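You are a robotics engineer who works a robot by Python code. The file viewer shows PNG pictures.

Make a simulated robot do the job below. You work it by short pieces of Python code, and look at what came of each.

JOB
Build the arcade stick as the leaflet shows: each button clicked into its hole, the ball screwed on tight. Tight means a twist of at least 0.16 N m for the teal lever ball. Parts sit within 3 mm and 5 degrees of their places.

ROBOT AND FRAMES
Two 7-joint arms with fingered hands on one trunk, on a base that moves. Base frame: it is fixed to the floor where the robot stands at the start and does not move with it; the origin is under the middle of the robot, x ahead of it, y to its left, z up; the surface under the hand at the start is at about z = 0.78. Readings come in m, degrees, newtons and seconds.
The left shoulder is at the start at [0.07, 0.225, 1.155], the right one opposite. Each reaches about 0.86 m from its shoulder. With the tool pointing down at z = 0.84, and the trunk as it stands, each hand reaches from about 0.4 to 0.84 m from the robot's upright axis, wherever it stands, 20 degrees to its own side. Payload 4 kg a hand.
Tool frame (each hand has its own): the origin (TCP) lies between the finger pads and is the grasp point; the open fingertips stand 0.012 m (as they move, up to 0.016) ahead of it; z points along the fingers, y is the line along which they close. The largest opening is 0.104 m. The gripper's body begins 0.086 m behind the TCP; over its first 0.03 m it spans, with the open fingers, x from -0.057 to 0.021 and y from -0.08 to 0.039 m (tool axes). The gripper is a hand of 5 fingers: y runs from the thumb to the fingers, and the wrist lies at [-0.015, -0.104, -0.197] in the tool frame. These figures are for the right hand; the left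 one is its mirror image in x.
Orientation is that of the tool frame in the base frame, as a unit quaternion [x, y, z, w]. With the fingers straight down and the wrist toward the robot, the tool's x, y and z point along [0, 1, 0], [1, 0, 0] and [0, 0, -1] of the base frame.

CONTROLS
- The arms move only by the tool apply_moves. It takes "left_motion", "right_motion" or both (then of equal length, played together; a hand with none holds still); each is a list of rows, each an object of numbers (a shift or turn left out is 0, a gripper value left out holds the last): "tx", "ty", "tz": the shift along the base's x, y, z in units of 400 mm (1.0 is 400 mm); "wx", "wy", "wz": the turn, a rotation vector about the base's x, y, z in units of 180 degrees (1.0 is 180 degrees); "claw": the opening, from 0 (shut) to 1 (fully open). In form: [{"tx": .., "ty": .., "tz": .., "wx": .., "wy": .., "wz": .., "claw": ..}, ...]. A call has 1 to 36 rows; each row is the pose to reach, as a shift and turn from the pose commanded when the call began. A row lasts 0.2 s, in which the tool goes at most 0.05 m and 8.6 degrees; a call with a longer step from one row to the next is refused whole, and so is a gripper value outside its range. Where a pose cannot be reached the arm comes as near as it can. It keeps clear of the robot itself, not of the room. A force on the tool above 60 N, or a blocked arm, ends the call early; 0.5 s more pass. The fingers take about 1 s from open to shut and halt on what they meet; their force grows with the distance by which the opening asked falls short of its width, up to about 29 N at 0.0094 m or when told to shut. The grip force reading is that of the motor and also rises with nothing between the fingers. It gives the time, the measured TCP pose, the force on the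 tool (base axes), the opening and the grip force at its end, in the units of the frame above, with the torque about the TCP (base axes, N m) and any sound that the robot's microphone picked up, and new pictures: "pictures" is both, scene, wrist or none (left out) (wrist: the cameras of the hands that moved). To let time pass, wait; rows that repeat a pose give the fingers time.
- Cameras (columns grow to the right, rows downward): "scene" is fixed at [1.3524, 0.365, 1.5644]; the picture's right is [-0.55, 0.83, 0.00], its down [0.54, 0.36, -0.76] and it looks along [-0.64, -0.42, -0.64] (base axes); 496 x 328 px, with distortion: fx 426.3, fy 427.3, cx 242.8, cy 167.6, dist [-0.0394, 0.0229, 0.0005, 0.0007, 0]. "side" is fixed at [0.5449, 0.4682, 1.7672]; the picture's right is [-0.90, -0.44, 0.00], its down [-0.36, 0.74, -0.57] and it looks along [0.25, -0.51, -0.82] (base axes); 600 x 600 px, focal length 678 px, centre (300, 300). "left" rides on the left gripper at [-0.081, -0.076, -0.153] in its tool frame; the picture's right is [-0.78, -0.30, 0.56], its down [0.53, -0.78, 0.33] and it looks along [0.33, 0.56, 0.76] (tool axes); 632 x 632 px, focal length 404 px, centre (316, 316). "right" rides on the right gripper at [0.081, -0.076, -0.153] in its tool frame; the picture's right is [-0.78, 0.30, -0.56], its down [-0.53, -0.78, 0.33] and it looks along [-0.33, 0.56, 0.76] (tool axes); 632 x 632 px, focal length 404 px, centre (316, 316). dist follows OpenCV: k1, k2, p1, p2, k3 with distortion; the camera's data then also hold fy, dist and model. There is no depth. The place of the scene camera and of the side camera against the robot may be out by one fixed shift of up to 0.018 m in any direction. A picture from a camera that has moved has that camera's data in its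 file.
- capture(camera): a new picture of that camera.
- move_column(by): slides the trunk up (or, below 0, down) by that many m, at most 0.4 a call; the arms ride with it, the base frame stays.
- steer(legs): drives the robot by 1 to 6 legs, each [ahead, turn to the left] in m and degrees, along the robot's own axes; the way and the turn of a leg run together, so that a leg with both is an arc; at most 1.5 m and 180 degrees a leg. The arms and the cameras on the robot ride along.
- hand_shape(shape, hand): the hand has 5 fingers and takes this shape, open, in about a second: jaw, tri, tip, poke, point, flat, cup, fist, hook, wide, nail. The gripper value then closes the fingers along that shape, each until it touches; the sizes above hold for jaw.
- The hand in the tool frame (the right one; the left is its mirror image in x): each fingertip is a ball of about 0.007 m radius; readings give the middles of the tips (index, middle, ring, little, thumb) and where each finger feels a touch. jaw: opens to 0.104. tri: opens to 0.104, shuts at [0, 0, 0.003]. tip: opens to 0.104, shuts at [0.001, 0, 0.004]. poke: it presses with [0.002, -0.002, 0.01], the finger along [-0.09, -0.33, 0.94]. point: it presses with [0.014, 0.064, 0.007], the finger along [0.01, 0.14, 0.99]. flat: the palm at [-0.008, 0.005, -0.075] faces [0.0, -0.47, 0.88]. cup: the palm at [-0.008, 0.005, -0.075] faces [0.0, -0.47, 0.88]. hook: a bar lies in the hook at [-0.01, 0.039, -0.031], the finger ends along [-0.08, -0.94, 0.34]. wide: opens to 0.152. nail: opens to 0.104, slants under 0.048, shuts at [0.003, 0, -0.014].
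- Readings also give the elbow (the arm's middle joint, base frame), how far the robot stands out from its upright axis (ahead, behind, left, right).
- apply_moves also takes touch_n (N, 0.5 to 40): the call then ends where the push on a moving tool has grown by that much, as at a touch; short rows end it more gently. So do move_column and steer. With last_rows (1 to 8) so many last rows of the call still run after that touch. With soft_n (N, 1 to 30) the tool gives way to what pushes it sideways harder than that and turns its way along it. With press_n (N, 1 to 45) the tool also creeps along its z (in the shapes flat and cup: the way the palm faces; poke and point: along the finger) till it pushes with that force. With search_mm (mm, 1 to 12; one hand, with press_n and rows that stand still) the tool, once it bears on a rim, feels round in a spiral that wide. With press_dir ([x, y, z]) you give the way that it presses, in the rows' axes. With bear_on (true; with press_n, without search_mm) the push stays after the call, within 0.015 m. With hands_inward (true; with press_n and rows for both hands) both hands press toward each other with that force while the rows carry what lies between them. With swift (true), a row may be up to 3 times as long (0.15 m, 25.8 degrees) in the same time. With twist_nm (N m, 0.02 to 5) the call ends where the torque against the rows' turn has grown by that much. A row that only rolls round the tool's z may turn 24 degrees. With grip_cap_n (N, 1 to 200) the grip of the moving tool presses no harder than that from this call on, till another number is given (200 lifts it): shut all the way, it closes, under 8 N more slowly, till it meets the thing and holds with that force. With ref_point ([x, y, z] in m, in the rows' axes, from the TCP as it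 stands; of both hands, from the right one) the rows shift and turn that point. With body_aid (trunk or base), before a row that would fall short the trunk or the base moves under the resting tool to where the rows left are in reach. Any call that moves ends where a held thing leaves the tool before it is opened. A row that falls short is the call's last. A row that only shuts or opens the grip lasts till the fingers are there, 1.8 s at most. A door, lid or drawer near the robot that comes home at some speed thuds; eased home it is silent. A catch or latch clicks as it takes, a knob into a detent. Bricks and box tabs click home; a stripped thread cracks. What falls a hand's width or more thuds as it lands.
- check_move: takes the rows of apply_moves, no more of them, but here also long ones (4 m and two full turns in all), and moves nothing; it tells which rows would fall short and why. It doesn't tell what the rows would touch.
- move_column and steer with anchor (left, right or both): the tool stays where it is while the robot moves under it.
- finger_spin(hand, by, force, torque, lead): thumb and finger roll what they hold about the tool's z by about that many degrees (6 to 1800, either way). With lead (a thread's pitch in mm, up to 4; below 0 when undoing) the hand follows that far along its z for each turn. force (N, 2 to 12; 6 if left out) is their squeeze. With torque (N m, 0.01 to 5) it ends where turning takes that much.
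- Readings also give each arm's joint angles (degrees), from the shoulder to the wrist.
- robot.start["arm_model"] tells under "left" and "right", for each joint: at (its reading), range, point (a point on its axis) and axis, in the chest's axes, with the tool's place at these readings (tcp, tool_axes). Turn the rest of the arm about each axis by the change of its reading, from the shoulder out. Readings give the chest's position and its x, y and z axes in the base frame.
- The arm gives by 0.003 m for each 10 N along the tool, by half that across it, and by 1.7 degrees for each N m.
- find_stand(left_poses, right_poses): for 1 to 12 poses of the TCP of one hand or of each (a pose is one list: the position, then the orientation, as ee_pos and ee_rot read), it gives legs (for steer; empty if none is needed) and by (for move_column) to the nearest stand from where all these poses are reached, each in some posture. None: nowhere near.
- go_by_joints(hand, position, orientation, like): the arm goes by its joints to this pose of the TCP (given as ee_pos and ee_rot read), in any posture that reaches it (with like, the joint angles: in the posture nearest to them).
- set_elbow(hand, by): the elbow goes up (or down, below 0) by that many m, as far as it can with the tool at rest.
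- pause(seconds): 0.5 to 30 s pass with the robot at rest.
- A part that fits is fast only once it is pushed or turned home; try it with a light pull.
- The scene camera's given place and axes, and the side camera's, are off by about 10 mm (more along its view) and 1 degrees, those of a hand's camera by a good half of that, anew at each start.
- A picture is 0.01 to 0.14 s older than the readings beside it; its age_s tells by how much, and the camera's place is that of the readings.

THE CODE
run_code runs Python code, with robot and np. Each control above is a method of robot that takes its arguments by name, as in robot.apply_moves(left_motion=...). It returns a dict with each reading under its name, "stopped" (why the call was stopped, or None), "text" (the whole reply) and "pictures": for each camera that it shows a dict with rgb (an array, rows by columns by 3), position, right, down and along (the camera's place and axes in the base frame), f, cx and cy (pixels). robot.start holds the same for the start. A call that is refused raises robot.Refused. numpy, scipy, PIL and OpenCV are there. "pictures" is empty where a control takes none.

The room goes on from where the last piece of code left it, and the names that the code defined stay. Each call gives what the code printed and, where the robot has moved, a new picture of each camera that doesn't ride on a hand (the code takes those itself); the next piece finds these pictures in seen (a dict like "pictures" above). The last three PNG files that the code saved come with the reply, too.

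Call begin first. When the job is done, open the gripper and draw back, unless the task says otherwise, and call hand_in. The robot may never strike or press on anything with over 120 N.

Request:
begin()

```text
The code runs in /workdir/runs/start0.
time: 0.0
left_ee_pos: [0.4678, 0.3924, 1.0773]
left_ee_rot: [0.707, 0.707, 0.0, 0.0]
left_wrist_force: [0.1, 0.3, 0.0]
left_moment: [-0.03, 0.02, -0.02]
left_width: 0.1034
left_grip_force: 0.0
left_shape: jaw
left_fingertips: [[-0.0067, 0.0579, 0.0026], [0.0098, 0.0591, 0.0039], [0.0284, 0.0596, -0.0002], [0.0431, 0.0573, -0.0187], [-0.0002, -0.0591, 0.0019]]
left_joint angles: [38.8, 71.3, -5.6, 117.9, 71.7, -95.5, 28.3]
left_elbow: [0.1525, 0.5354, 1.0832]
right_ee_pos: [0.5458, -0.0502, 1.0417]
right_ee_rot: [0.707, 0.707, 0.001, 0.0]
right_wrist_force: [-0.9, 0.2, 0.4]
right_moment: [0.02, -0.02, 0.02]
right_width: 0.1035
right_grip_force: 0.1
right_shape: jaw
right_fingertips: [[0.0057, 0.0585, 0.0027], [-0.0109, 0.0594, 0.004], [-0.0287, 0.0584, 0.0], [-0.0429, 0.0571, -0.0189], [0.0001, -0.0582, 0.0018]]
right_joint angles: [83.2, 25.2, -67.5, 107.2, -127.4, 100.9, -109.7]
right_elbow: [0.3719, -0.3503, 1.1281]
trunk travel left (down, up): [-0.65, 0.29]
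robot x, y, heading: [-0.001, 0.0028, -0.1]
stands out: [0.622, 0.27, 0.614, 0.419]
chest position: [0.0003, -0.0004, 1.158]
chest axes: [[1.0, 0.0, -0.0002], [0.0, 1.0, -0.0001], [0.0002, 0.0001, 1.0]]
at 0 s; pictures: scene, side
```

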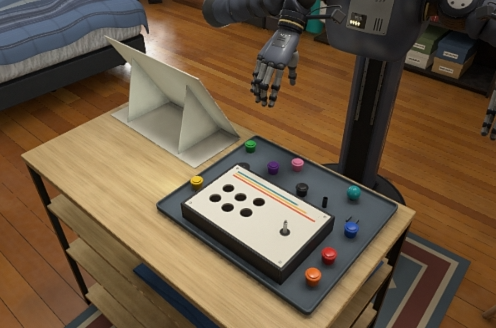

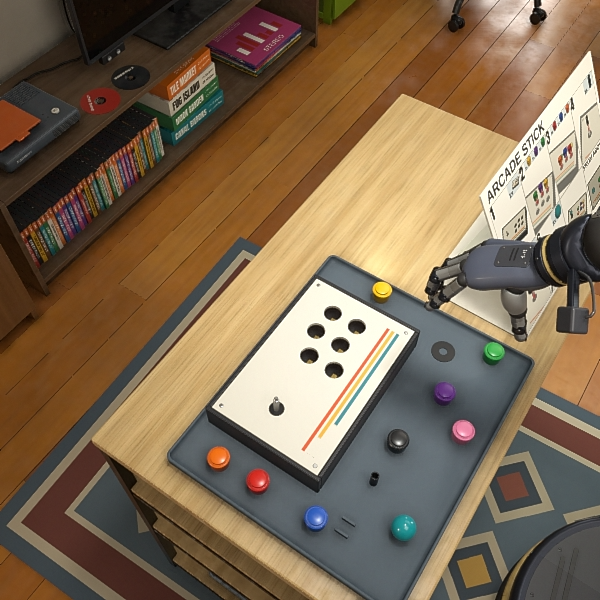

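```python
from PIL import Image
import cv2
print(robot.start.keys())
for k,v in robot.start.items():
    if k not in ('pictures','text'): print(k, v)
for c,p in robot.start['pictures'].items():
    print(c, {k:v for k,v in p.items() if k!='rgb'})
for c in ['left','right']:
    r=robot.capture(camera=c)
    p=r['pictures'][c]
    print(c,{k:v for k,v in p.items() if k!='rgb'})
    Image.fromarray(p['rgb']).save(f'{c}.png')
```

```text
dict_keys(['stopped', 'text', 'time', 'left_ee_pos', 'left_ee_rot', 'left_wrist_force', 'left_moment', 'left_width', 'left_grip_force', 'left_shape', 'left_fingertips', 'left_joint angles', 'left_elbow', 'right_ee_pos', 'right_ee_rot', 'right_wrist_force', 'right_moment', 'right_width', 'right_grip_force', 'right_shape', 'right_fingertips', 'right_joint angles', 'right_elbow', 'trunk travel left (down, up)', 'robot x, y, heading', 'stands out', 'chest position', 'chest axes', 'pictures', 'arm_model'])
stopped None
time 0.0
left_ee_pos [0.4678, 0.3924, 1.0773]
left_ee_rot [0.707, 0.707, 0.0, 0.0]
left_wrist_force [0.1, 0.3, 0.0]
left_moment [-0.03, 0.02, -0.02]
left_width 0.1034
left_grip_force 0.0
left_shape jaw
left_fingertips [[-0.0067, 0.0579, 0.0026], [0.0098, 0.0591, 0.0039], [0.0284, 0.0596, -0.0002], [0.0431, 0.0573, -0.0187], [-0.0002, -0.0591, 0.0019]]
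left_joint angles [38.8, 71.3, -5.6, 117.9, 71.7, -95.5, 28.3]
left_elbow [0.1525, 0.5354, 1.0832]
right_ee_pos [0.5458, -0.0502, 1.0417]
right_ee_rot [0.707, 0.707, 0.001, 0.0]
right_wrist_force [-0.9, 0.2, 0.4]
right_moment [0.02, -0.02, 0.02]
right_width 0.1035
right_grip_force 0.1
right_shape jaw
right_fingertips [[0.0057, 0.0585, 0.0027], [-0.0109, 0.0594, 0.004], [-0.0287, 0.0584, 0.0], [-0.0429, 0.0571, -0.0189], [0.0001, -0.0582, 0.0018]]
right_joint angles [83.2, 25.2, -67.5, 107.2, -127.4, 100.9, -109.7]
right_elbow [0.3719, -0.3503, 1.1281]
trunk travel left (down, up) [-0.65, 0.29]
robot x, y, heading [-0.001, 0.0028, -0.1]
stands out [0.622, 0.27, 0.614, 0.419]
chest position [0.0003, -0.0004, 1.158]
chest axes [[1.0, 0.0, -0.0002], [0.0, 1.0, -0.0001], [0.0002, 0.0001, 1.0]]
arm_model {'left': {'at': [38.78, 71.3, -5.6, 117.93, 71.75, -95.51, 28.27], 'range': [[-66.0, 170.0], [-23.0, 147.0], [-147.0, 147.0], [2.0, 144.0], [-164.0, 164.0], [-115.0, 115.0], [-172.0, 172.0]], 'point': [[0.0698, 0.1548, -0.0039], [0.0698, 0.2248, -0.0039], [0.0897, 0.3186, -0.0286], [0.1528, 0.5368, -0.0753], [0.2279, 0.5065, -0.0146], [0.3633, 0.4071, 0.1127], [0.3964, 0.4071, 0.0688]], 'axis': [[0.0, -1.0, -0.0001], [0.7795, -0.0001, 0.6265], [-0.2009, -0.9472, 0.2498], [0.5145, -0.319, -0.796], [-0.6425, 0.4714, -0.6042], [-0.3782, -0.8808, -0.2849], [-0.6017, 0.0, 0.7988]], 'slides': [False, False, False, False, False, False, False], 'tcp': [0.4677, 0.3921, -0.0845], 'tool_axes': [[-0.0001, 1.0, 0.0], [1.0, 0.0001, -0.0002], [-0.0002, 0.0, -1.0]]}, 'right': {'at': [83.22, 25.21, -67.49, 107.23, -127.42, 100.92, -109.69], 'range': [[-66.0, 170.0], [-23.0, 147.0], [-147.0, 147.0], [2.0, 144.0], [-164.0, 164.0], [-115.0, 115.0], [-172.0, 172.0]], 'point': [[0.0698, -0.1552, -0.0039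], [0.0698, -0.2252, -0.004], [0.1587, -0.2673, -0.0145], [0.375, -0.349, -0.0325], [0.4096, -0.2605, 0.0022], [0.4413, -0.0656, 0.0761], [0.4744, -0.0656, 0.0322]], 'axis': [[0.0, -1.0, -0.0001], [-0.1178, 0.0001, -0.993], [0.8984, -0.426, -0.1067], [-0.0531, -0.3465, 0.9366], [0.1502, 0.9244, 0.3505], [-0.7519, 0.337, -0.5667], [0.6019, 0.0001, -0.7985]], 'slides': [False, False, False, False, False, False, False], 'tcp': [0.5458, -0.0506, -0.1211], 'tool_axes': [[0.0, 1.0, 0.0002], [1.0, 0.0, 0.0001], [0.0001, 0.0002, -1.0]]}}
scene {'position': array([1.3524, 0.365 , 1.5644]), 'right': array([-0.5549,  0.8319,  0.    ]), 'down': array([ 0.5365,  0.3578, -0.7643]), 'along': array([-0.6358, -0.4241, -0.6449]), 'f': 426.3, 'cx': 242.8, 'cy': 167.6, 'fy': 427.3, 'dist': array([-0.0394,  0.0229,  0.0005,  0.0007,  0.    ]), 'model': 'radial', 'age_s': 0.093}
right {'position': array([0.4684, 0.0312, 1.1949]), 'right': array([ 0.2962, -0.7769,  0.5555]), 'down': array([-0.776 , -0.5349, -0.3342]), 'along': array([ 0.5568, -0.3321, -0.7614]), 'f': 404.2, 'cx': 316.0, 'cy': 316.0, 'age_s': 0.089}
left {'position': array([0.3915, 0.312 , 1.2316]), 'right': array([-0.2974, -0.7761, -0.556 ]), 'down': array([-0.7768,  0.5353, -0.3318]), 'along': array([ 0.5551,  0.3332, -0.7621]), 'f': 404.2, 'cx': 316.0, 'cy': 316.0, 'age_s': 0.083}
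side {'position': array([0.5449, 0.4682, 1.7672]), 'right': array([-0.9001, -0.4356,  0.    ]), 'down': array([-0.3592,  0.7422, -0.5657]), 'along': array([ 0.2464, -0.5092, -0.8246]), 'f': 677.7, 'cx': 300.0, 'cy': 300.0, 'age_s': 0.113}
left {'position': array([0.3915, 0.312 , 1.2316]), 'right': array([-0.2974, -0.7761, -0.556 ]), 'down': array([-0.7768,  0.5353, -0.3318]), 'along': array([ 0.5551,  0.3332, -0.7621]), 'f': 404.2, 'cx': 316.0, 'cy': 316.0, 'age_s': 0.083}
right {'position': array([0.4684, 0.0312, 1.1949]), 'right': array([ 0.2962, -0.7769,  0.5555]), 'down': array([-0.776 , -0.5349, -0.3342]), 'along': array([ 0.5568, -0.3321, -0.7614]), 'f': 404.2, 'cx': 316.0, 'cy': 316.0, 'age_s': 0.089}
at 0 s; pictures: left.png, right.png
```

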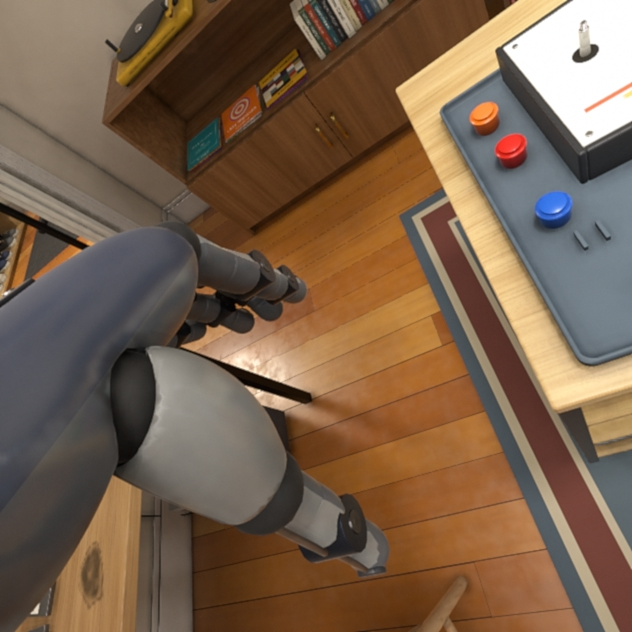

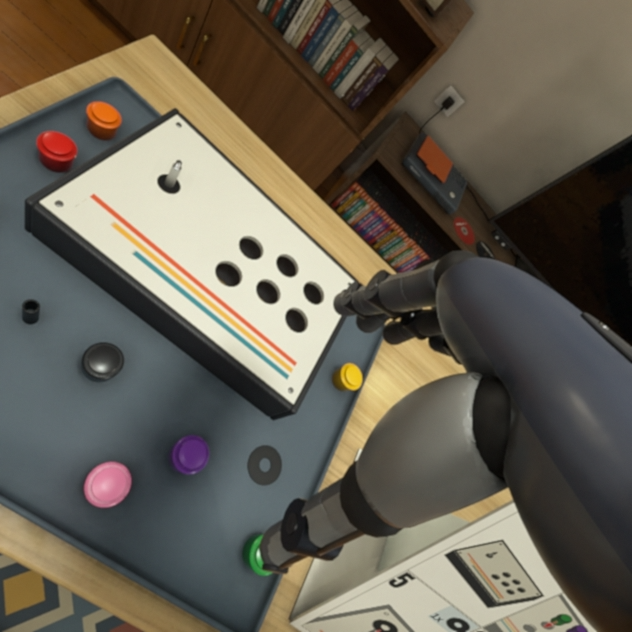

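```python
from scipy.spatial.transform import Rotation as Rot
import json
def ray(p,u,v):
    fy=p.get('fy',p['f'])
    if 'dist' in p:
        K=np.array([[p['f'],0,p['cx']],[0,fy,p['cy']],[0,0,1]])
        xy=cv2.undistortPoints(np.array([[[u,v]]],float),K,np.array(p['dist']))[0,0]
    else: xy=np.array([(u-p['cx'])/p['f'],(v-p['cy'])/fy])
    d=np.array(p['along'])+xy[0]*np.array(p['right'])+xy[1]*np.array(p['down'])
    return np.array(p['position']),d/np.linalg.norm(d)
def onz(p,u,v,z):
    o,d=ray(p,u,v); return o+d*(z-o[2])/d[2]
def tri(obs):
    A=np.zeros((3,3));b=np.zeros(3);rs=[]
    for p,u,v in obs:
        o,d=ray(p,u,v);M=np.eye(3)-np.outer(d,d);A+=M;b+=M@o;rs.append((o,M))
    x=np.linalg.solve(A,b)
    return x,[round(float(np.linalg.norm(M@(x-o))),4) for o,M in rs]
def proj(p,X):
    X=np.array(X,float)-np.array(p['position'])
    x=X@np.array(p['right']);y=X@np.array(p['down']);z=X@np.array(p['along'])
    x=x/z;y=y/z
    if 'dist' in p:
        k1,k2,p1,p2,k3=p['dist'];r2=x*x+y*y;f=1+k1*r2+k2*r2*r2+k3*r2**3
        x,y=x*f+2*p1*x*y+p2*(r2+2*x*x),y*f+p1*(r2+2*y*y)+2*p2*x*y
    return np.stack([p['cx']+p['f']*x,p['cy']+p.get('fy',p['f'])*y],-1)
def crop(p,box,s,name):
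    im=Image.fromarray(p['rgb'] if isinstance(p,dict) else p).crop(box)
    im=im.resize((int(im.width*s),int(im.height*s)),Image.LANCZOS); im.save(name); return im
S0=robot.start['pictures']
L0=robot.capture(camera='left')['pictures']['left'];R0=robot.capture(camera='right')['pictures']['right']
crop(S0['side'],(440,30,600,340),4,'a.png')
crop(S0['scene'],(90,20,430,328),3,'b.png')
crop(S0['side'],(160,240,560,600),2.5,'c.png')
print(tri([(S0['side'],493,351),(S0['scene'],250,145)]))
print(tri([(S0['side'],218,456),(S0['scene'],313,275),(R0,103,116),(L0,484,114)]))
print(tri([(S0['side'],480,195),(S0['scene'],199,79)]))
print(tri([(S0['side'],591,51),(S0['scene'],105,36)]))
print(tri([(S0['side'],526,339),(S0['scene'],240,139)]))
```

```text
(array([ 0.50378036, -0.17492334,  0.8024836 ]), [0.0006, 0.0006])
(array([0.815925  , 0.18208715, 0.80414297]), [0.0041, 0.0046, 0.0019, 0.003])
(array([ 0.60732905, -0.26472078,  1.0389143 ]), [0.0012, 0.0012])
(array([ 0.53526914, -0.69456241,  1.02797975]), [0.0008, 0.0008])
(array([ 0.45832487, -0.24252428,  0.77019016]), [0.0007, 0.0007])
at 0 s; pictures: a.png, b.png, c.png
```

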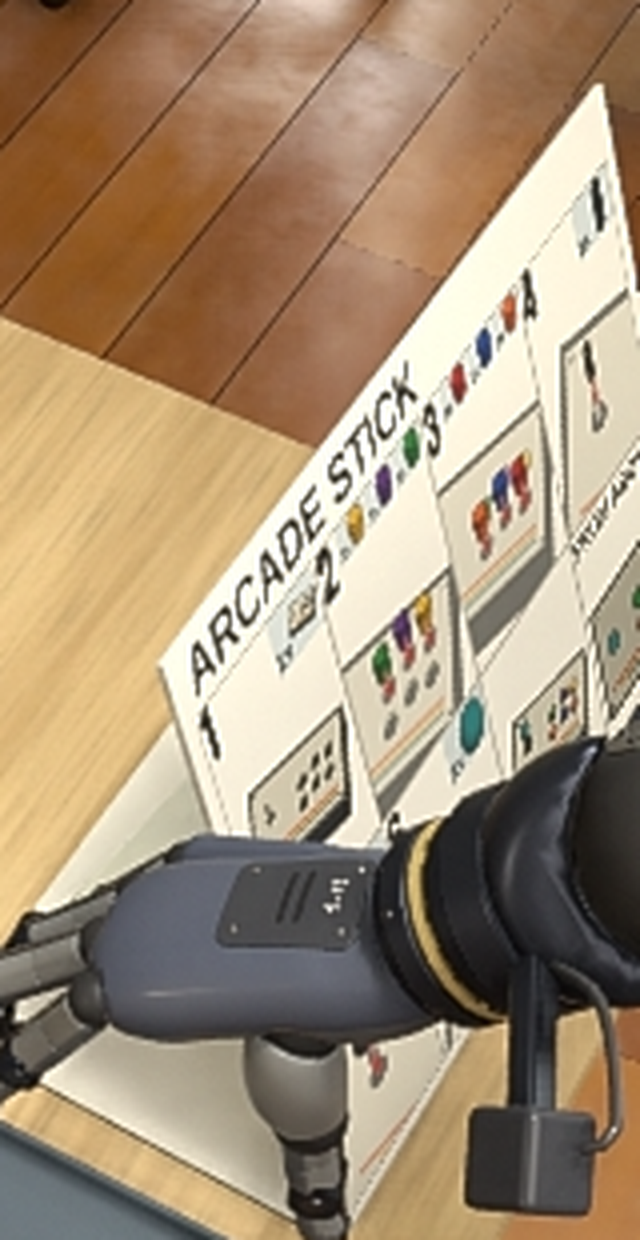

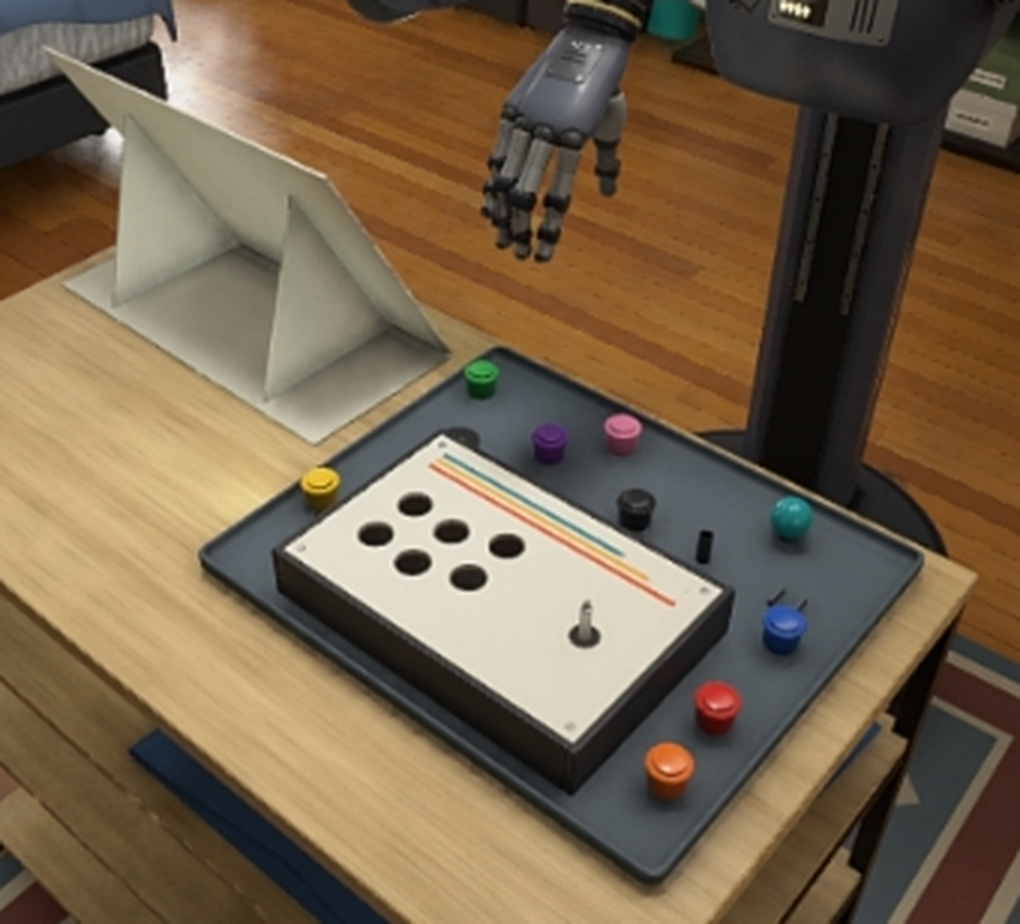

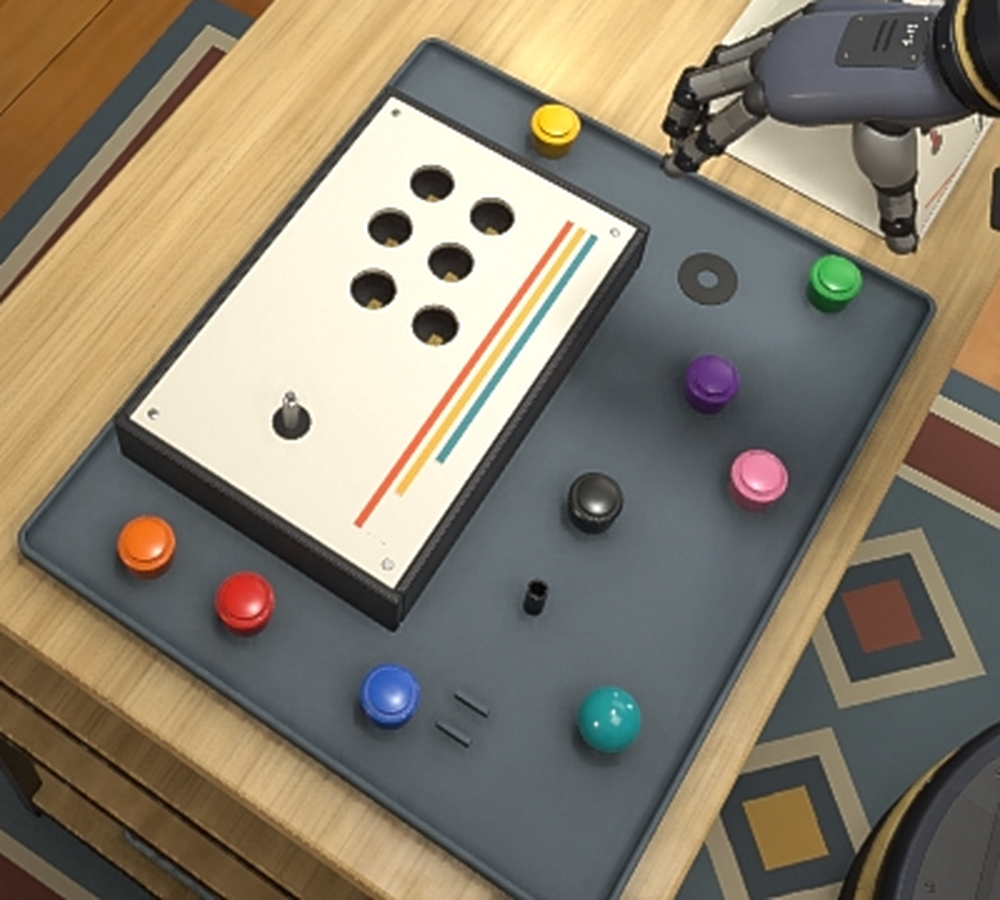

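```python
ST={}
def upd(r):
    for k,v in r.items():
        if k not in('pictures',): ST[k]=v
    return r
upd(robot.start)
CMD={h:(np.array(ST[h+'_ee_pos']),Rot.from_quat(ST[h+'_ee_rot'])) for h in('left','right')}
def pose(h): return np.array(ST[h+'_ee_pos']),Rot.from_quat(ST[h+'_ee_rot'])
RD=Rot.from_matrix(np.array([[0,1,0],[1,0,0],[0,0,-1]]).T)
def Rz(a): return Rot.from_euler('z',a,degrees=True)
def row(dp=(0,0,0),rv=(0,0,0),claw=None):
    d=dict(tx=float(dp[0]/0.4),ty=float(dp[1]/0.4),tz=float(dp[2]/0.4),wx=float(rv[0]/np.pi),wy=float(rv[1]/np.pi),wz=float(rv[2]/np.pi))
    if claw is not None: d['claw']=float(claw)
    return d
def mkrows(h,p,R=None,step=0.03,astep=7,claw=None,hold=0,frm=None):
    p0,R0_=frm if frm is not None else pose(h)
    if R is None: R=R0_
    dp=np.array(p)-p0; rv=(R*R0_.inv()).as_rotvec()
    n=max(1,int(np.ceil(np.linalg.norm(dp)/step)),int(np.ceil(np.degrees(np.linalg.norm(rv))/astep)))
    rows=[row(dp*i/n,rv*i/n,claw) for i in range(1,n+1)]
    return rows+[rows[-1]]*hold
def brief(r,h):
    p,R=pose(h)
    print(h,'t',r['time'],'stop',r['stopped'],'pos',r[h+'_ee_pos'],'rot',r[h+'_ee_rot'],'F',r[h+'_wrist_force'],'M',r[h+'_moment'],'w',r[h+'_width'],'g',r[h+'_grip_force'])
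    known=set(robot.start.keys())
    for k,v in r.items():
        if k not in known: print('   ',k,':',v)
def mv(h,rows,q=False,**kw):
    r=upd(robot.apply_moves(**{h+'_motion':rows},**kw))
    if not q: brief(r,h)
    return r
def goto(h,p,R=None,step=0.03,astep=7,claw=None,hold=0,q=False,**kw):
    rows=mkrows(h,p,R,step,astep,claw,hold)
    assert len(rows)<=36,len(rows)
    return mv(h,rows,q=q,**kw)
def chk(h,p,R=None):
    r=robot.check_move(**{h+'_motion':mkrows(h,p,R,0.04,8)}); print(r['text']); return r
def cap(c,name=None):
    p=robot.capture(camera=c)['pictures'][c]
    if name: Image.fromarray(p['rgb']).save(name)
    return p
# camera mount in tool frame
CAM={}
for h in('left','right'):
    p,R=pose(h);c=S0[h]
    CAM[h]=(R.inv().apply(c['position']-p),R.inv().apply(np.array([c['right'],c['down'],c['along']])))
    print(CAM[h])
def campred(h,p,R):
    t,M=CAM[h];A=R.apply(M)
    return dict(position=np.array(p)+R.apply(t),right=A[0],down=A[1],along=A[2],f=404.2,cx=316,cy=316)
LF=np.array([[0.607,-0.265,1.039],[0.535,-0.695,1.03],[0.386,-0.672,0.77],[0.458,-0.2425,0.77]])
for yaw,pit,p in [(-20,25,(0.33,-0.5,1.05)),(-30,30,(0.33,-0.52,1.08)),(-10,35,(0.36,-0.52,1.08)),(0,40,(0.36,-0.52,1.1))]:
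    R=Rz(yaw)*Rot.from_euler('y',-pit,degrees=True)*RD
    c=campred('right',p,R);print(yaw,pit,c['position'].round(3),proj(c,LF).round().tolist())
    chk('right',p,R)
```

```text
(array([-0.0804, -0.0763, -0.1543]), array([[-0.7761, -0.2974,  0.556 ],
       [ 0.5353, -0.7768,  0.3318],
       [ 0.3332,  0.5551,  0.7621]]))
(array([ 0.08161669, -0.07718331, -0.15319404]), array([[-0.77611381,  0.29698619, -0.5561788 ],
       [-0.53537139, -0.77647139,  0.33234516],
       [-0.33317717,  0.55572283,  0.7617163 ]]))
-20 25 [ 0.231 -0.377  1.156] [[-104.0, -77.0], [393.0, 281.0], [262.0, 516.0], [-335.0, 381.0]]
right hand would fall short: row 7, 8, 9, 10, 11, 12, 13 (row 7: joint 4 at its end (1 is at the shoulder); short by 0.02 m and 1.0 degrees; another posture of the arm reaches the last pose; with body_aid the robot looks for a place from which the rows are in reach)
right fingertips at the last pose, as now bent (base frame): [[0.383, -0.513, 1.071], [0.378, -0.529, 1.07], [0.371, -0.545, 1.074], [0.356, -0.556, 1.09], [0.281, -0.482, 1.022]]
-30 30 [ 0.247 -0.378  1.174] [[-373.0, -105.0], [318.0, 281.0], [211.0, 530.0], [-651.0, 531.0]]
right hand would fall short: row 7, 8, 9, 10, 11, 12, 13 (row 7: joint 4 at its end (1 is at the shoulder); short by 0.027 m and 2.0 degrees; the last pose is in reach with the trunk moved by -0.05 m; with body_aid the robot looks for a place from which the rows are in reach)
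right fingertips at the last pose, as now bent (base frame): [[0.378, -0.541, 1.105], [0.371, -0.556, 1.105], [0.36, -0.57, 1.108], [0.343, -0.577, 1.124], [0.287, -0.495, 1.048]]
-10 35 [ 0.225 -0.413  1.161] [[-72.0, 52.0], [377.0, 369.0], [225.0, 651.0], [-433.0, 458.0]]
right hand would fall short: row 8, 9, 10, 11 (row 8: joint 4 at its end (1 is at the shoulder); short by 0.039 m and 3.0 degrees; another posture of the arm reaches the last pose; with body_aid the robot looks for a place from which the rows are in reach)
right fingertips at the last pose, as now bent (base frame): [[0.41, -0.523, 1.11], [0.408, -0.54, 1.109], [0.403, -0.556, 1.113], [0.388, -0.569, 1.127], [0.314, -0.512, 1.044]]
0 40 [ 0.202 -0.438  1.168] [[1.0, 139.0], [384.0, 426.0], [210.0, 743.0], [-357.0, 468.0]]
right hand would fall short: row 8 (row 8: joint 4 at its end (1 is at the shoulder); short by 0.029 m and 3.0 degrees; another posture of the arm reaches the last pose; with body_aid the robot looks for a place from which the rows are in reach)
right fingertips at the last pose, as now bent (base frame): [[0.407, -0.514, 1.134], [0.408, -0.531, 1.134], [0.405, -0.548, 1.137], [0.392, -0.563, 1.15], [0.316, -0.52, 1.06]]
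at 0 s; pictures: scene, side
```

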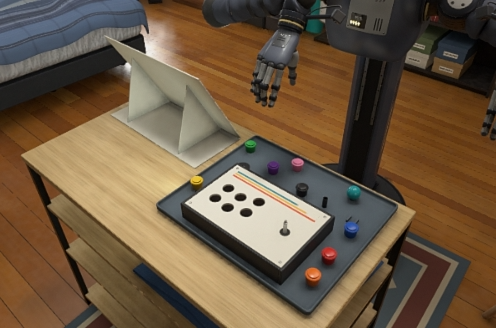

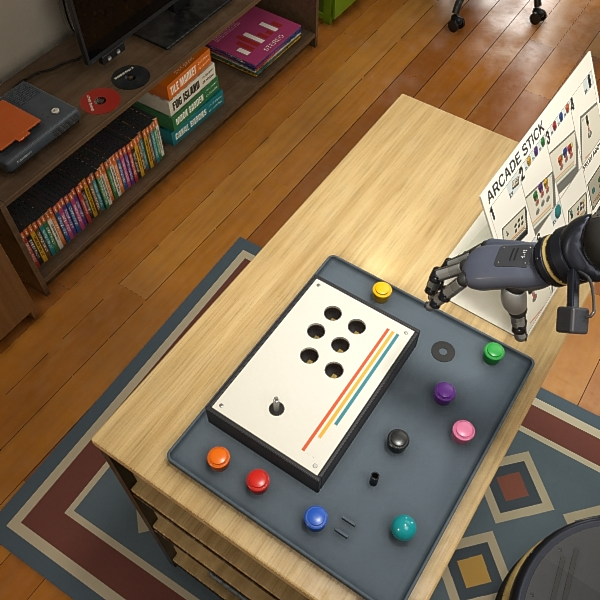

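```python
from scipy.optimize import least_squares
AM=robot.start['arm_model']
def fk(h,q,full=False):
    m=AM[h];R=np.eye(3);t=np.zeros(3);pts=[]
    for i in range(7):
        a=np.array(m['axis'][i]);a=a/np.linalg.norm(a);pt=np.array(m['point'][i])
        pts.append(R@pt+t)
        Ri=Rot.from_rotvec(a*np.radians(q[i]-m['at'][i])).as_matrix()
        t=R@(pt-Ri@pt)+t;R=R@Ri
    ch=np.array(ST['chest position'])
    p=R@np.array(m['tcp'])+t+ch;Rt=Rot.from_matrix(R@np.array(m['tool_axes']).T)
    return (p,Rt,np.array(pts)+ch) if full else (p,Rt)
def ik(h,p,R,q0=None):
    q0=np.array(ST[h+'_joint angles'] if q0 is None else q0,float);rg=np.array(AM[h]['range'])
    def f(q):
        a,b=fk(h,q);return np.r_[(a-p)*100,(b*R.inv()).as_rotvec()*20,(q-q0)*0.001]
    s=least_squares(f,np.clip(q0,rg[:,0]+3,rg[:,1]-3),bounds=(rg[:,0]+2,rg[:,1]-2))
    return s.x,np.linalg.norm(s.fun[:6])
rng=np.random.default_rng(0);res=[]
nrm=np.array([-0.86,0.144,0.49]);ctr=LF.mean(0)
for i in range(20000):
    yaw=rng.uniform(-70,30);pit=rng.uniform(-10,70);rol=rng.uniform(-40,40)
    R=Rz(yaw)*Rot.from_euler('y',-pit,degrees=True)*Rot.from_euler('x',rol,degrees=True)*RD
    p=np.array([rng.uniform(0.2,0.45),rng.uniform(-0.75,-0.3),rng.uniform(1.0,1.25)])
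    if (p-ctr)@nrm<0.15: continue
    c=campred('right',p,R);uv=proj(c,LF)
    if ((LF-c['position'])@c['along']).min()<0.1: continue
    if uv.min()<0 or uv.max()>632 : continue
    g=np.array([(1-a)*(1-b)*LF[0]+a*(1-b)*LF[1]+a*b*LF[2]+(1-a)*b*LF[3] for a in np.linspace(0,1,6) for b in np.linspace(0,1,5)])
    w=proj(c,g);vis=((w[:,0]<340)|(w[:,1]<250)).mean()
    res.append((cv2.contourArea(uv.astype('f4'))*vis**3,vis,yaw,pit,rol,p,R))
res.sort(key=lambda x:-x[0])
for s in res[:15]:
    q,e=ik('right',s[5],s[6]);print(np.round(s[:5],2),s[5].round(3),q.round(),round(e,2))
```

```text
[ 9.889743e+04  9.000000e-01  2.743000e+01  1.094000e+01 -3.619000e+01] [ 0.285 -0.482  1.04 ] [  53.  145.  -76.  142. -128.    4. -170.] 2.89
[ 8.746032e+04  1.000000e+00  2.781000e+01  1.269000e+01 -3.881000e+01] [ 0.246 -0.362  1.126] [ 168.  103.  -90.  142.  -70.  112. -170.] 7.59
[ 8.567381e+04  9.300000e-01 -1.172000e+01 -2.020000e+00  3.524000e+01] [ 0.233 -0.622  1.034] [ 153.  126.  -93.   92.  -88.  113. -170.] 4.26
[ 8.28998e+04  8.70000e-01  2.83400e+01 -3.24000e+00 -2.41700e+01] [ 0.42  -0.379  1.117] [ 168.   84. -137.  130.  -96.   82. -170.] 1.29
[8.279187e+04 9.300000e-01 2.823000e+01 2.602000e+01 9.640000e+00] [ 0.338 -0.695  1.018] [   6.  105.  -53.   43. -162.  -90. -100.] 0.0
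[ 8.148727e+04  9.000000e-01 -2.130000e+00  2.000000e-02  3.723000e+01] [ 0.308 -0.627  1.025] [ 168.  122. -110.   86.  -90.  111. -170.] 6.47
[ 8.062234e+04  8.700000e-01  2.908000e+01 -1.270000e+00 -2.650000e+01] [ 0.372 -0.441  1.125] [  30.  145.  -28.  138.  -91.   26. -170.] 3.93
[ 7.989357e+04  8.000000e-01 -2.771000e+01  1.272000e+01  3.972000e+01] [ 0.336 -0.479  1.003] [  47.  134.  -84.  126. -143.  -18.  -81.] 0.0
[ 7.872362e+04  9.700000e-01  2.893000e+01  1.399000e+01 -8.000000e-01] [ 0.301 -0.694  1.102] [  12.  126.  -63.   60. -162.  -81. -103.] 0.0
[7.800043e+04 9.700000e-01 2.877000e+01 1.981000e+01 1.157000e+01] [ 0.342 -0.729  1.049] [ -63.  106.  -29.    7. -123. -111.  -92.] 0.55
[7.758731e+04 9.000000e-01 1.424000e+01 4.220000e+00 1.267000e+01] [ 0.422 -0.568  1.134] [ 168.   99. -126.   95.  -87.   92. -170.] 7.46
[7.715392e+04 9.000000e-01 6.230000e+00 3.096000e+01 3.834000e+01] [ 0.348 -0.673  1.009] [  -3.   49.   72.   86.  -90.   98. -170.] 15.04
[ 7.709956e+04  9.300000e-01 -1.389000e+01  6.160000e+00  2.751000e+01] [ 0.201 -0.619  1.06 ] [ 150.  129.  -82.  101.  -88.  113. -170.] 4.94
[ 7.688633e+04  8.000000e-01  2.267000e+01  2.830000e+00 -3.301000e+01] [ 0.328 -0.437  1.021] [  35.  140.  -52.  142. -107.   16. -170.] 2.75
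[ 7.672237e+04  8.700000e-01  2.511000e+01 -3.010000e+00 -2.657000e+01] [ 0.35  -0.434  1.11 ] [  40.  134.  -27.  140.  -90.   45. -170.] 2.84
at 0 s; pictures: none, as the robot has not moved
```

```python
n=0;good=[]
for s in res[:600]:
    q,e=ik('right',s[5],s[6])
    if e<0.05 and q[5]>15:
        good.append(s);print(np.round(s[:5],2).tolist(),s[5].round(3),q.round(),round(e,2));n+=1
        if n>8:break
for s in good[:5]: chk('right',s[5],s[6])
```

```text
[68149.39, 0.9, -12.78, 4.85, 16.03] [ 0.256 -0.541  1.125] [ 124.  123.  -73.  112.  -78.   96. -170.] 0.0
[66352.33, 1.0, 29.8, 6.22, -32.24] [ 0.266 -0.314  1.249] [ 137.   77.  -54.  138.  -68.  113. -156.] 0.0
[65109.77, 0.87, -33.74, 0.2, 34.83] [ 0.219 -0.452  1.064] [ 138.  145.  -79.  136.  -79.   97. -142.] 0.0
[64037.23, 0.8, -17.58, -4.64, 19.52] [ 0.323 -0.485  1.077] [ 110.  117.  -79.  119.  -80.   82. -152.] 0.0
[63012.03, 0.87, -25.35, -5.22, 22.25] [ 0.247 -0.495  1.121] [ 121.  123.  -70.  121.  -77.  100. -146.] 0.0
[62247.65, 0.83, -19.14, 10.86, 19.23] [ 0.256 -0.475  1.065] [ 127.  140.  -82.  134.  -82.   82. -162.] 0.0
[62086.64, 0.77, -17.67, -5.68, 32.84] [ 0.276 -0.447  1.031] [ -16.   43.   76.  127.  -89.  113. -149.] 0.0
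[60816.13, 0.77, -10.59, -2.1, 29.54] [ 0.376 -0.546  1.056] [  10.   55.   53.   96. -103.  113. -170.] 0.0
[60563.87, 0.9, -21.02, -3.38, 25.02] [ 0.205 -0.546  1.135] [ 127.  124.  -68.  108.  -75.  109. -160.] 0.0
every row is in reach
right fingertips at the last pose, as now bent (base frame): [[0.314, -0.548, 1.128], [0.312, -0.564, 1.122], [0.308, -0.581, 1.121], [0.301, -0.599, 1.135], [0.199, -0.528, 1.117]]
every row is in reach
right fingertips at the last pose, as now bent (base frame): [[0.315, -0.282, 1.248], [0.322, -0.295, 1.257], [0.327, -0.306, 1.269], [0.324, -0.31, 1.293], [0.215, -0.344, 1.24]]
right hand would fall short: row 6, 7, 8, 9, 10, 11, 12, 13 (row 6: joint 4 at its end (1 is at the shoulder); short by 0.03 m and 3.0 degrees; another posture of the arm reaches the last pose; with body_aid the robot looks for a place from which the rows are in reach)
right fingertips at the last pose, as now bent (base frame): [[0.271, -0.479, 1.064], [0.265, -0.491, 1.053], [0.256, -0.504, 1.047], [0.241, -0.522, 1.054], [0.171, -0.419, 1.061]]
every row is in reach
right fingertips at the last pose, as now bent (base frame): [[0.38, -0.497, 1.07], [0.375, -0.512, 1.063], [0.37, -0.528, 1.061], [0.363, -0.547, 1.075], [0.267, -0.467, 1.079]]
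every row is in reach
right fingertips at the last pose, as now bent (base frame): [[0.303, -0.514, 1.114], [0.296, -0.528, 1.106], [0.289, -0.544, 1.103], [0.279, -0.562, 1.116], [0.195, -0.47, 1.123]]
at 0 s; pictures: scene, side
```

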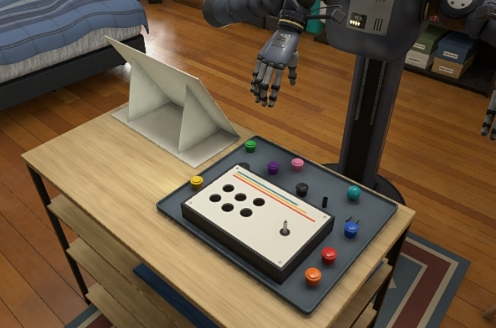

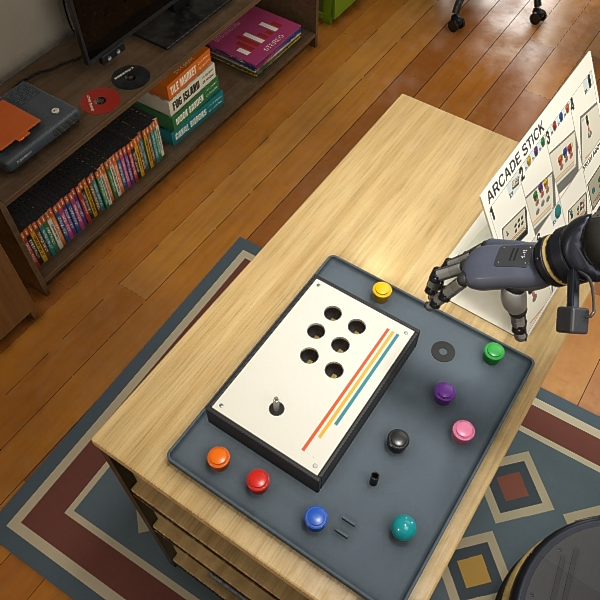

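```python
s=good[0]
r=goto('right',s[5],s[6],step=0.035)
print(r['right_joint angles'],r['right_elbow'])
LP1=cap('right');crop(LP1,(0,0,632,632),2,'a.png')
```

```text
right t 4.1 stop None pos [0.2537, -0.5404, 1.1286] rot [0.768, 0.625, 0.133, -0.054] F [0.5, 0.2, 0.6] M [-0.01, 0.01, -0.01] w 0.1037 g 0.0
    right joints allow a turn about the tool's z of : [360.0, 0.0]
[110.3, 126.4, -68.4, 112.6, -72.5, 87.4, -173.0] [-0.1038, -0.5015, 1.1016]
at 4 s; pictures: scene, side, a.png
```

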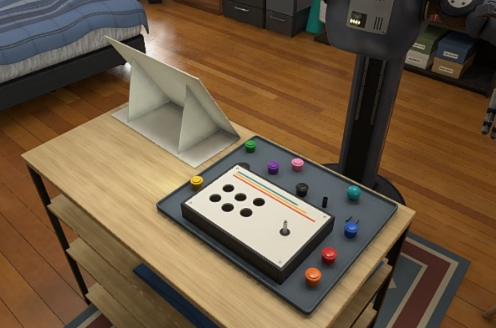

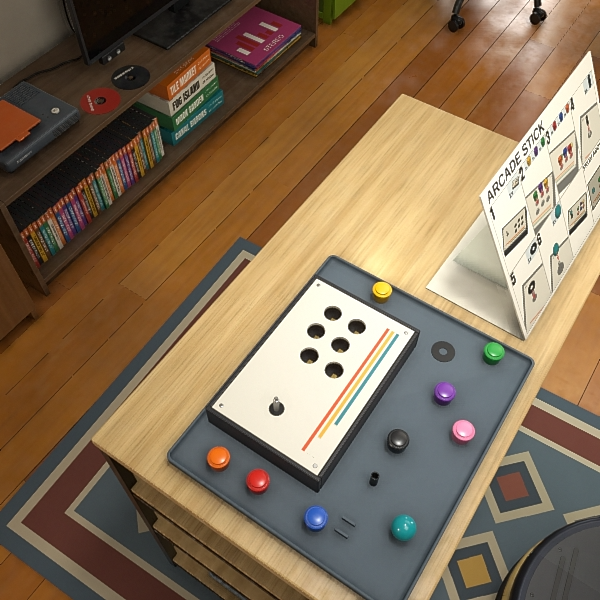

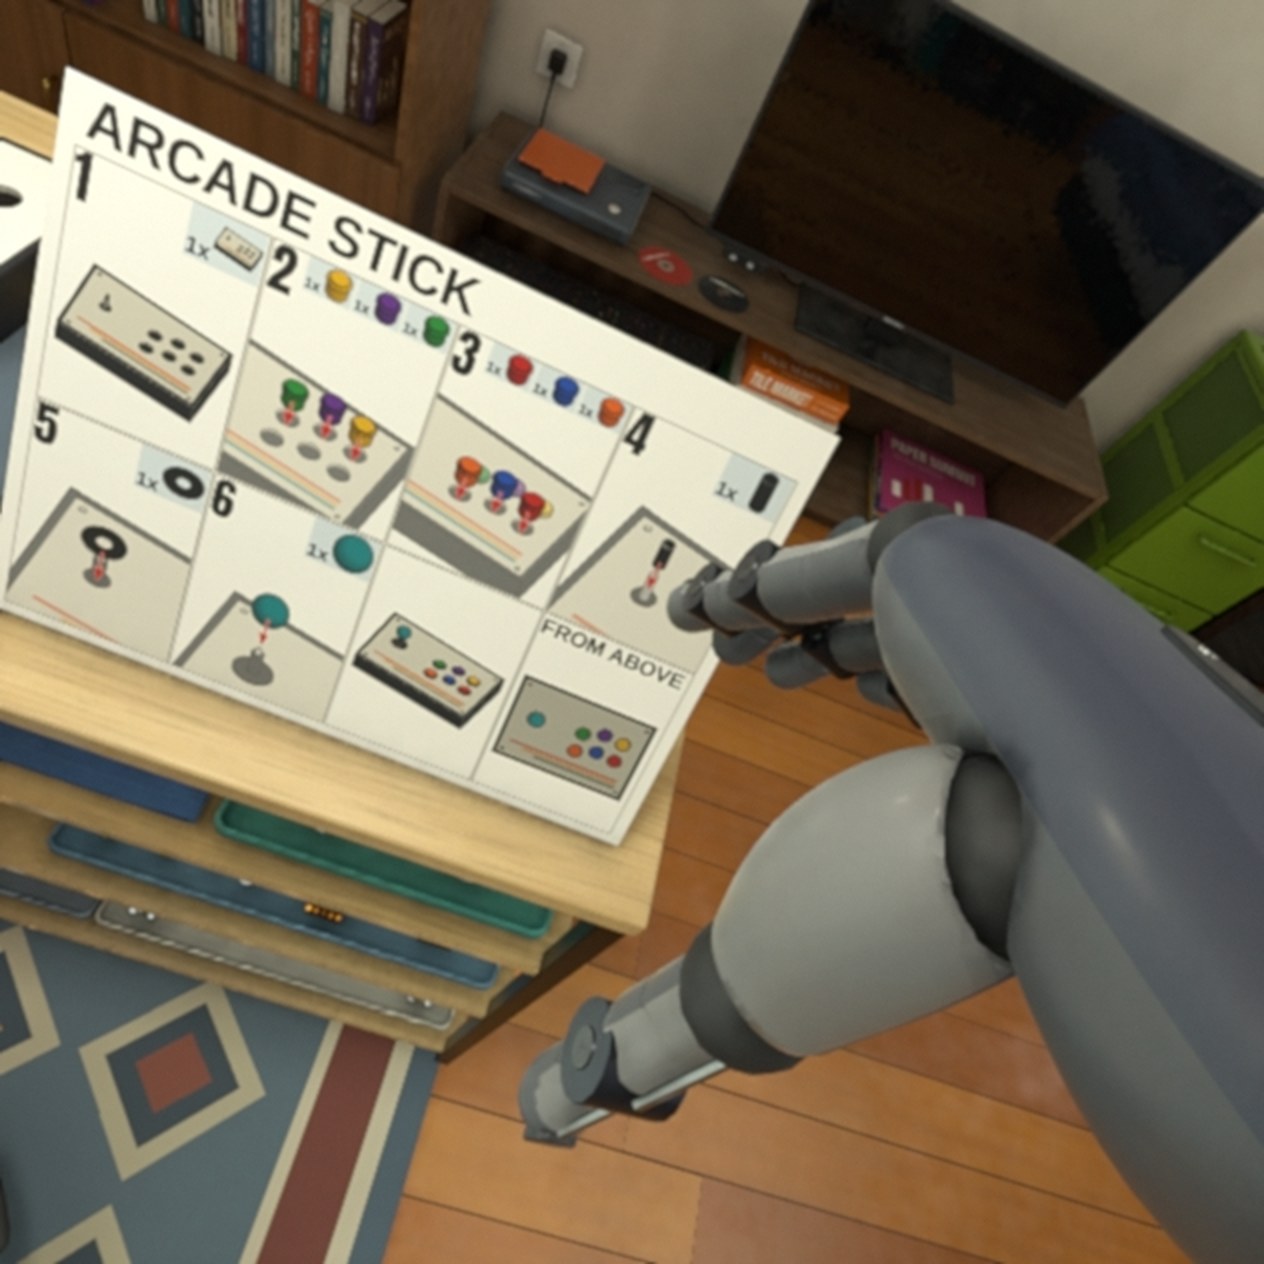

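```python
def rect(p,quad,W,H,name):
    M=cv2.getPerspectiveTransform(np.float32(quad),np.float32([[0,0],[W,0],[W,H],[0,H]]))
    im=cv2.warpPerspective(p['rgb'],M,(W,H),flags=cv2.INTER_CUBIC);Image.fromarray(im).save(name);return im
rect(LP1,np.array([[67,67],[840,437],[618,845],[-8,604]])/2,1500,1060,'a.png')
p,R=pose('right')
r=goto('right',p+np.array([0.075,-0.04,-0.07]),R)
LP2=cap('right');crop(LP2,(0,0,500,500),2.6,'b.png')
```

```text
right t 6.3 stop None pos [0.2941, -0.5594, 1.0894] rot [0.771, 0.621, 0.133, -0.055] F [0.6, -0.2, -0.3] M [0.01, -0.02, -0.05] w 0.1037 g 0.0
    right hand out of reach, approached as far as the arm can : row 3 (row 3: joint 7 at its end (1 is at the shoulder); short by 0.026 m and 0.0 degrees)
    right joints allow a turn about the tool's z of : [360.0, 0.0]
at 6 s; pictures: scene, side, a.png, b.png
```

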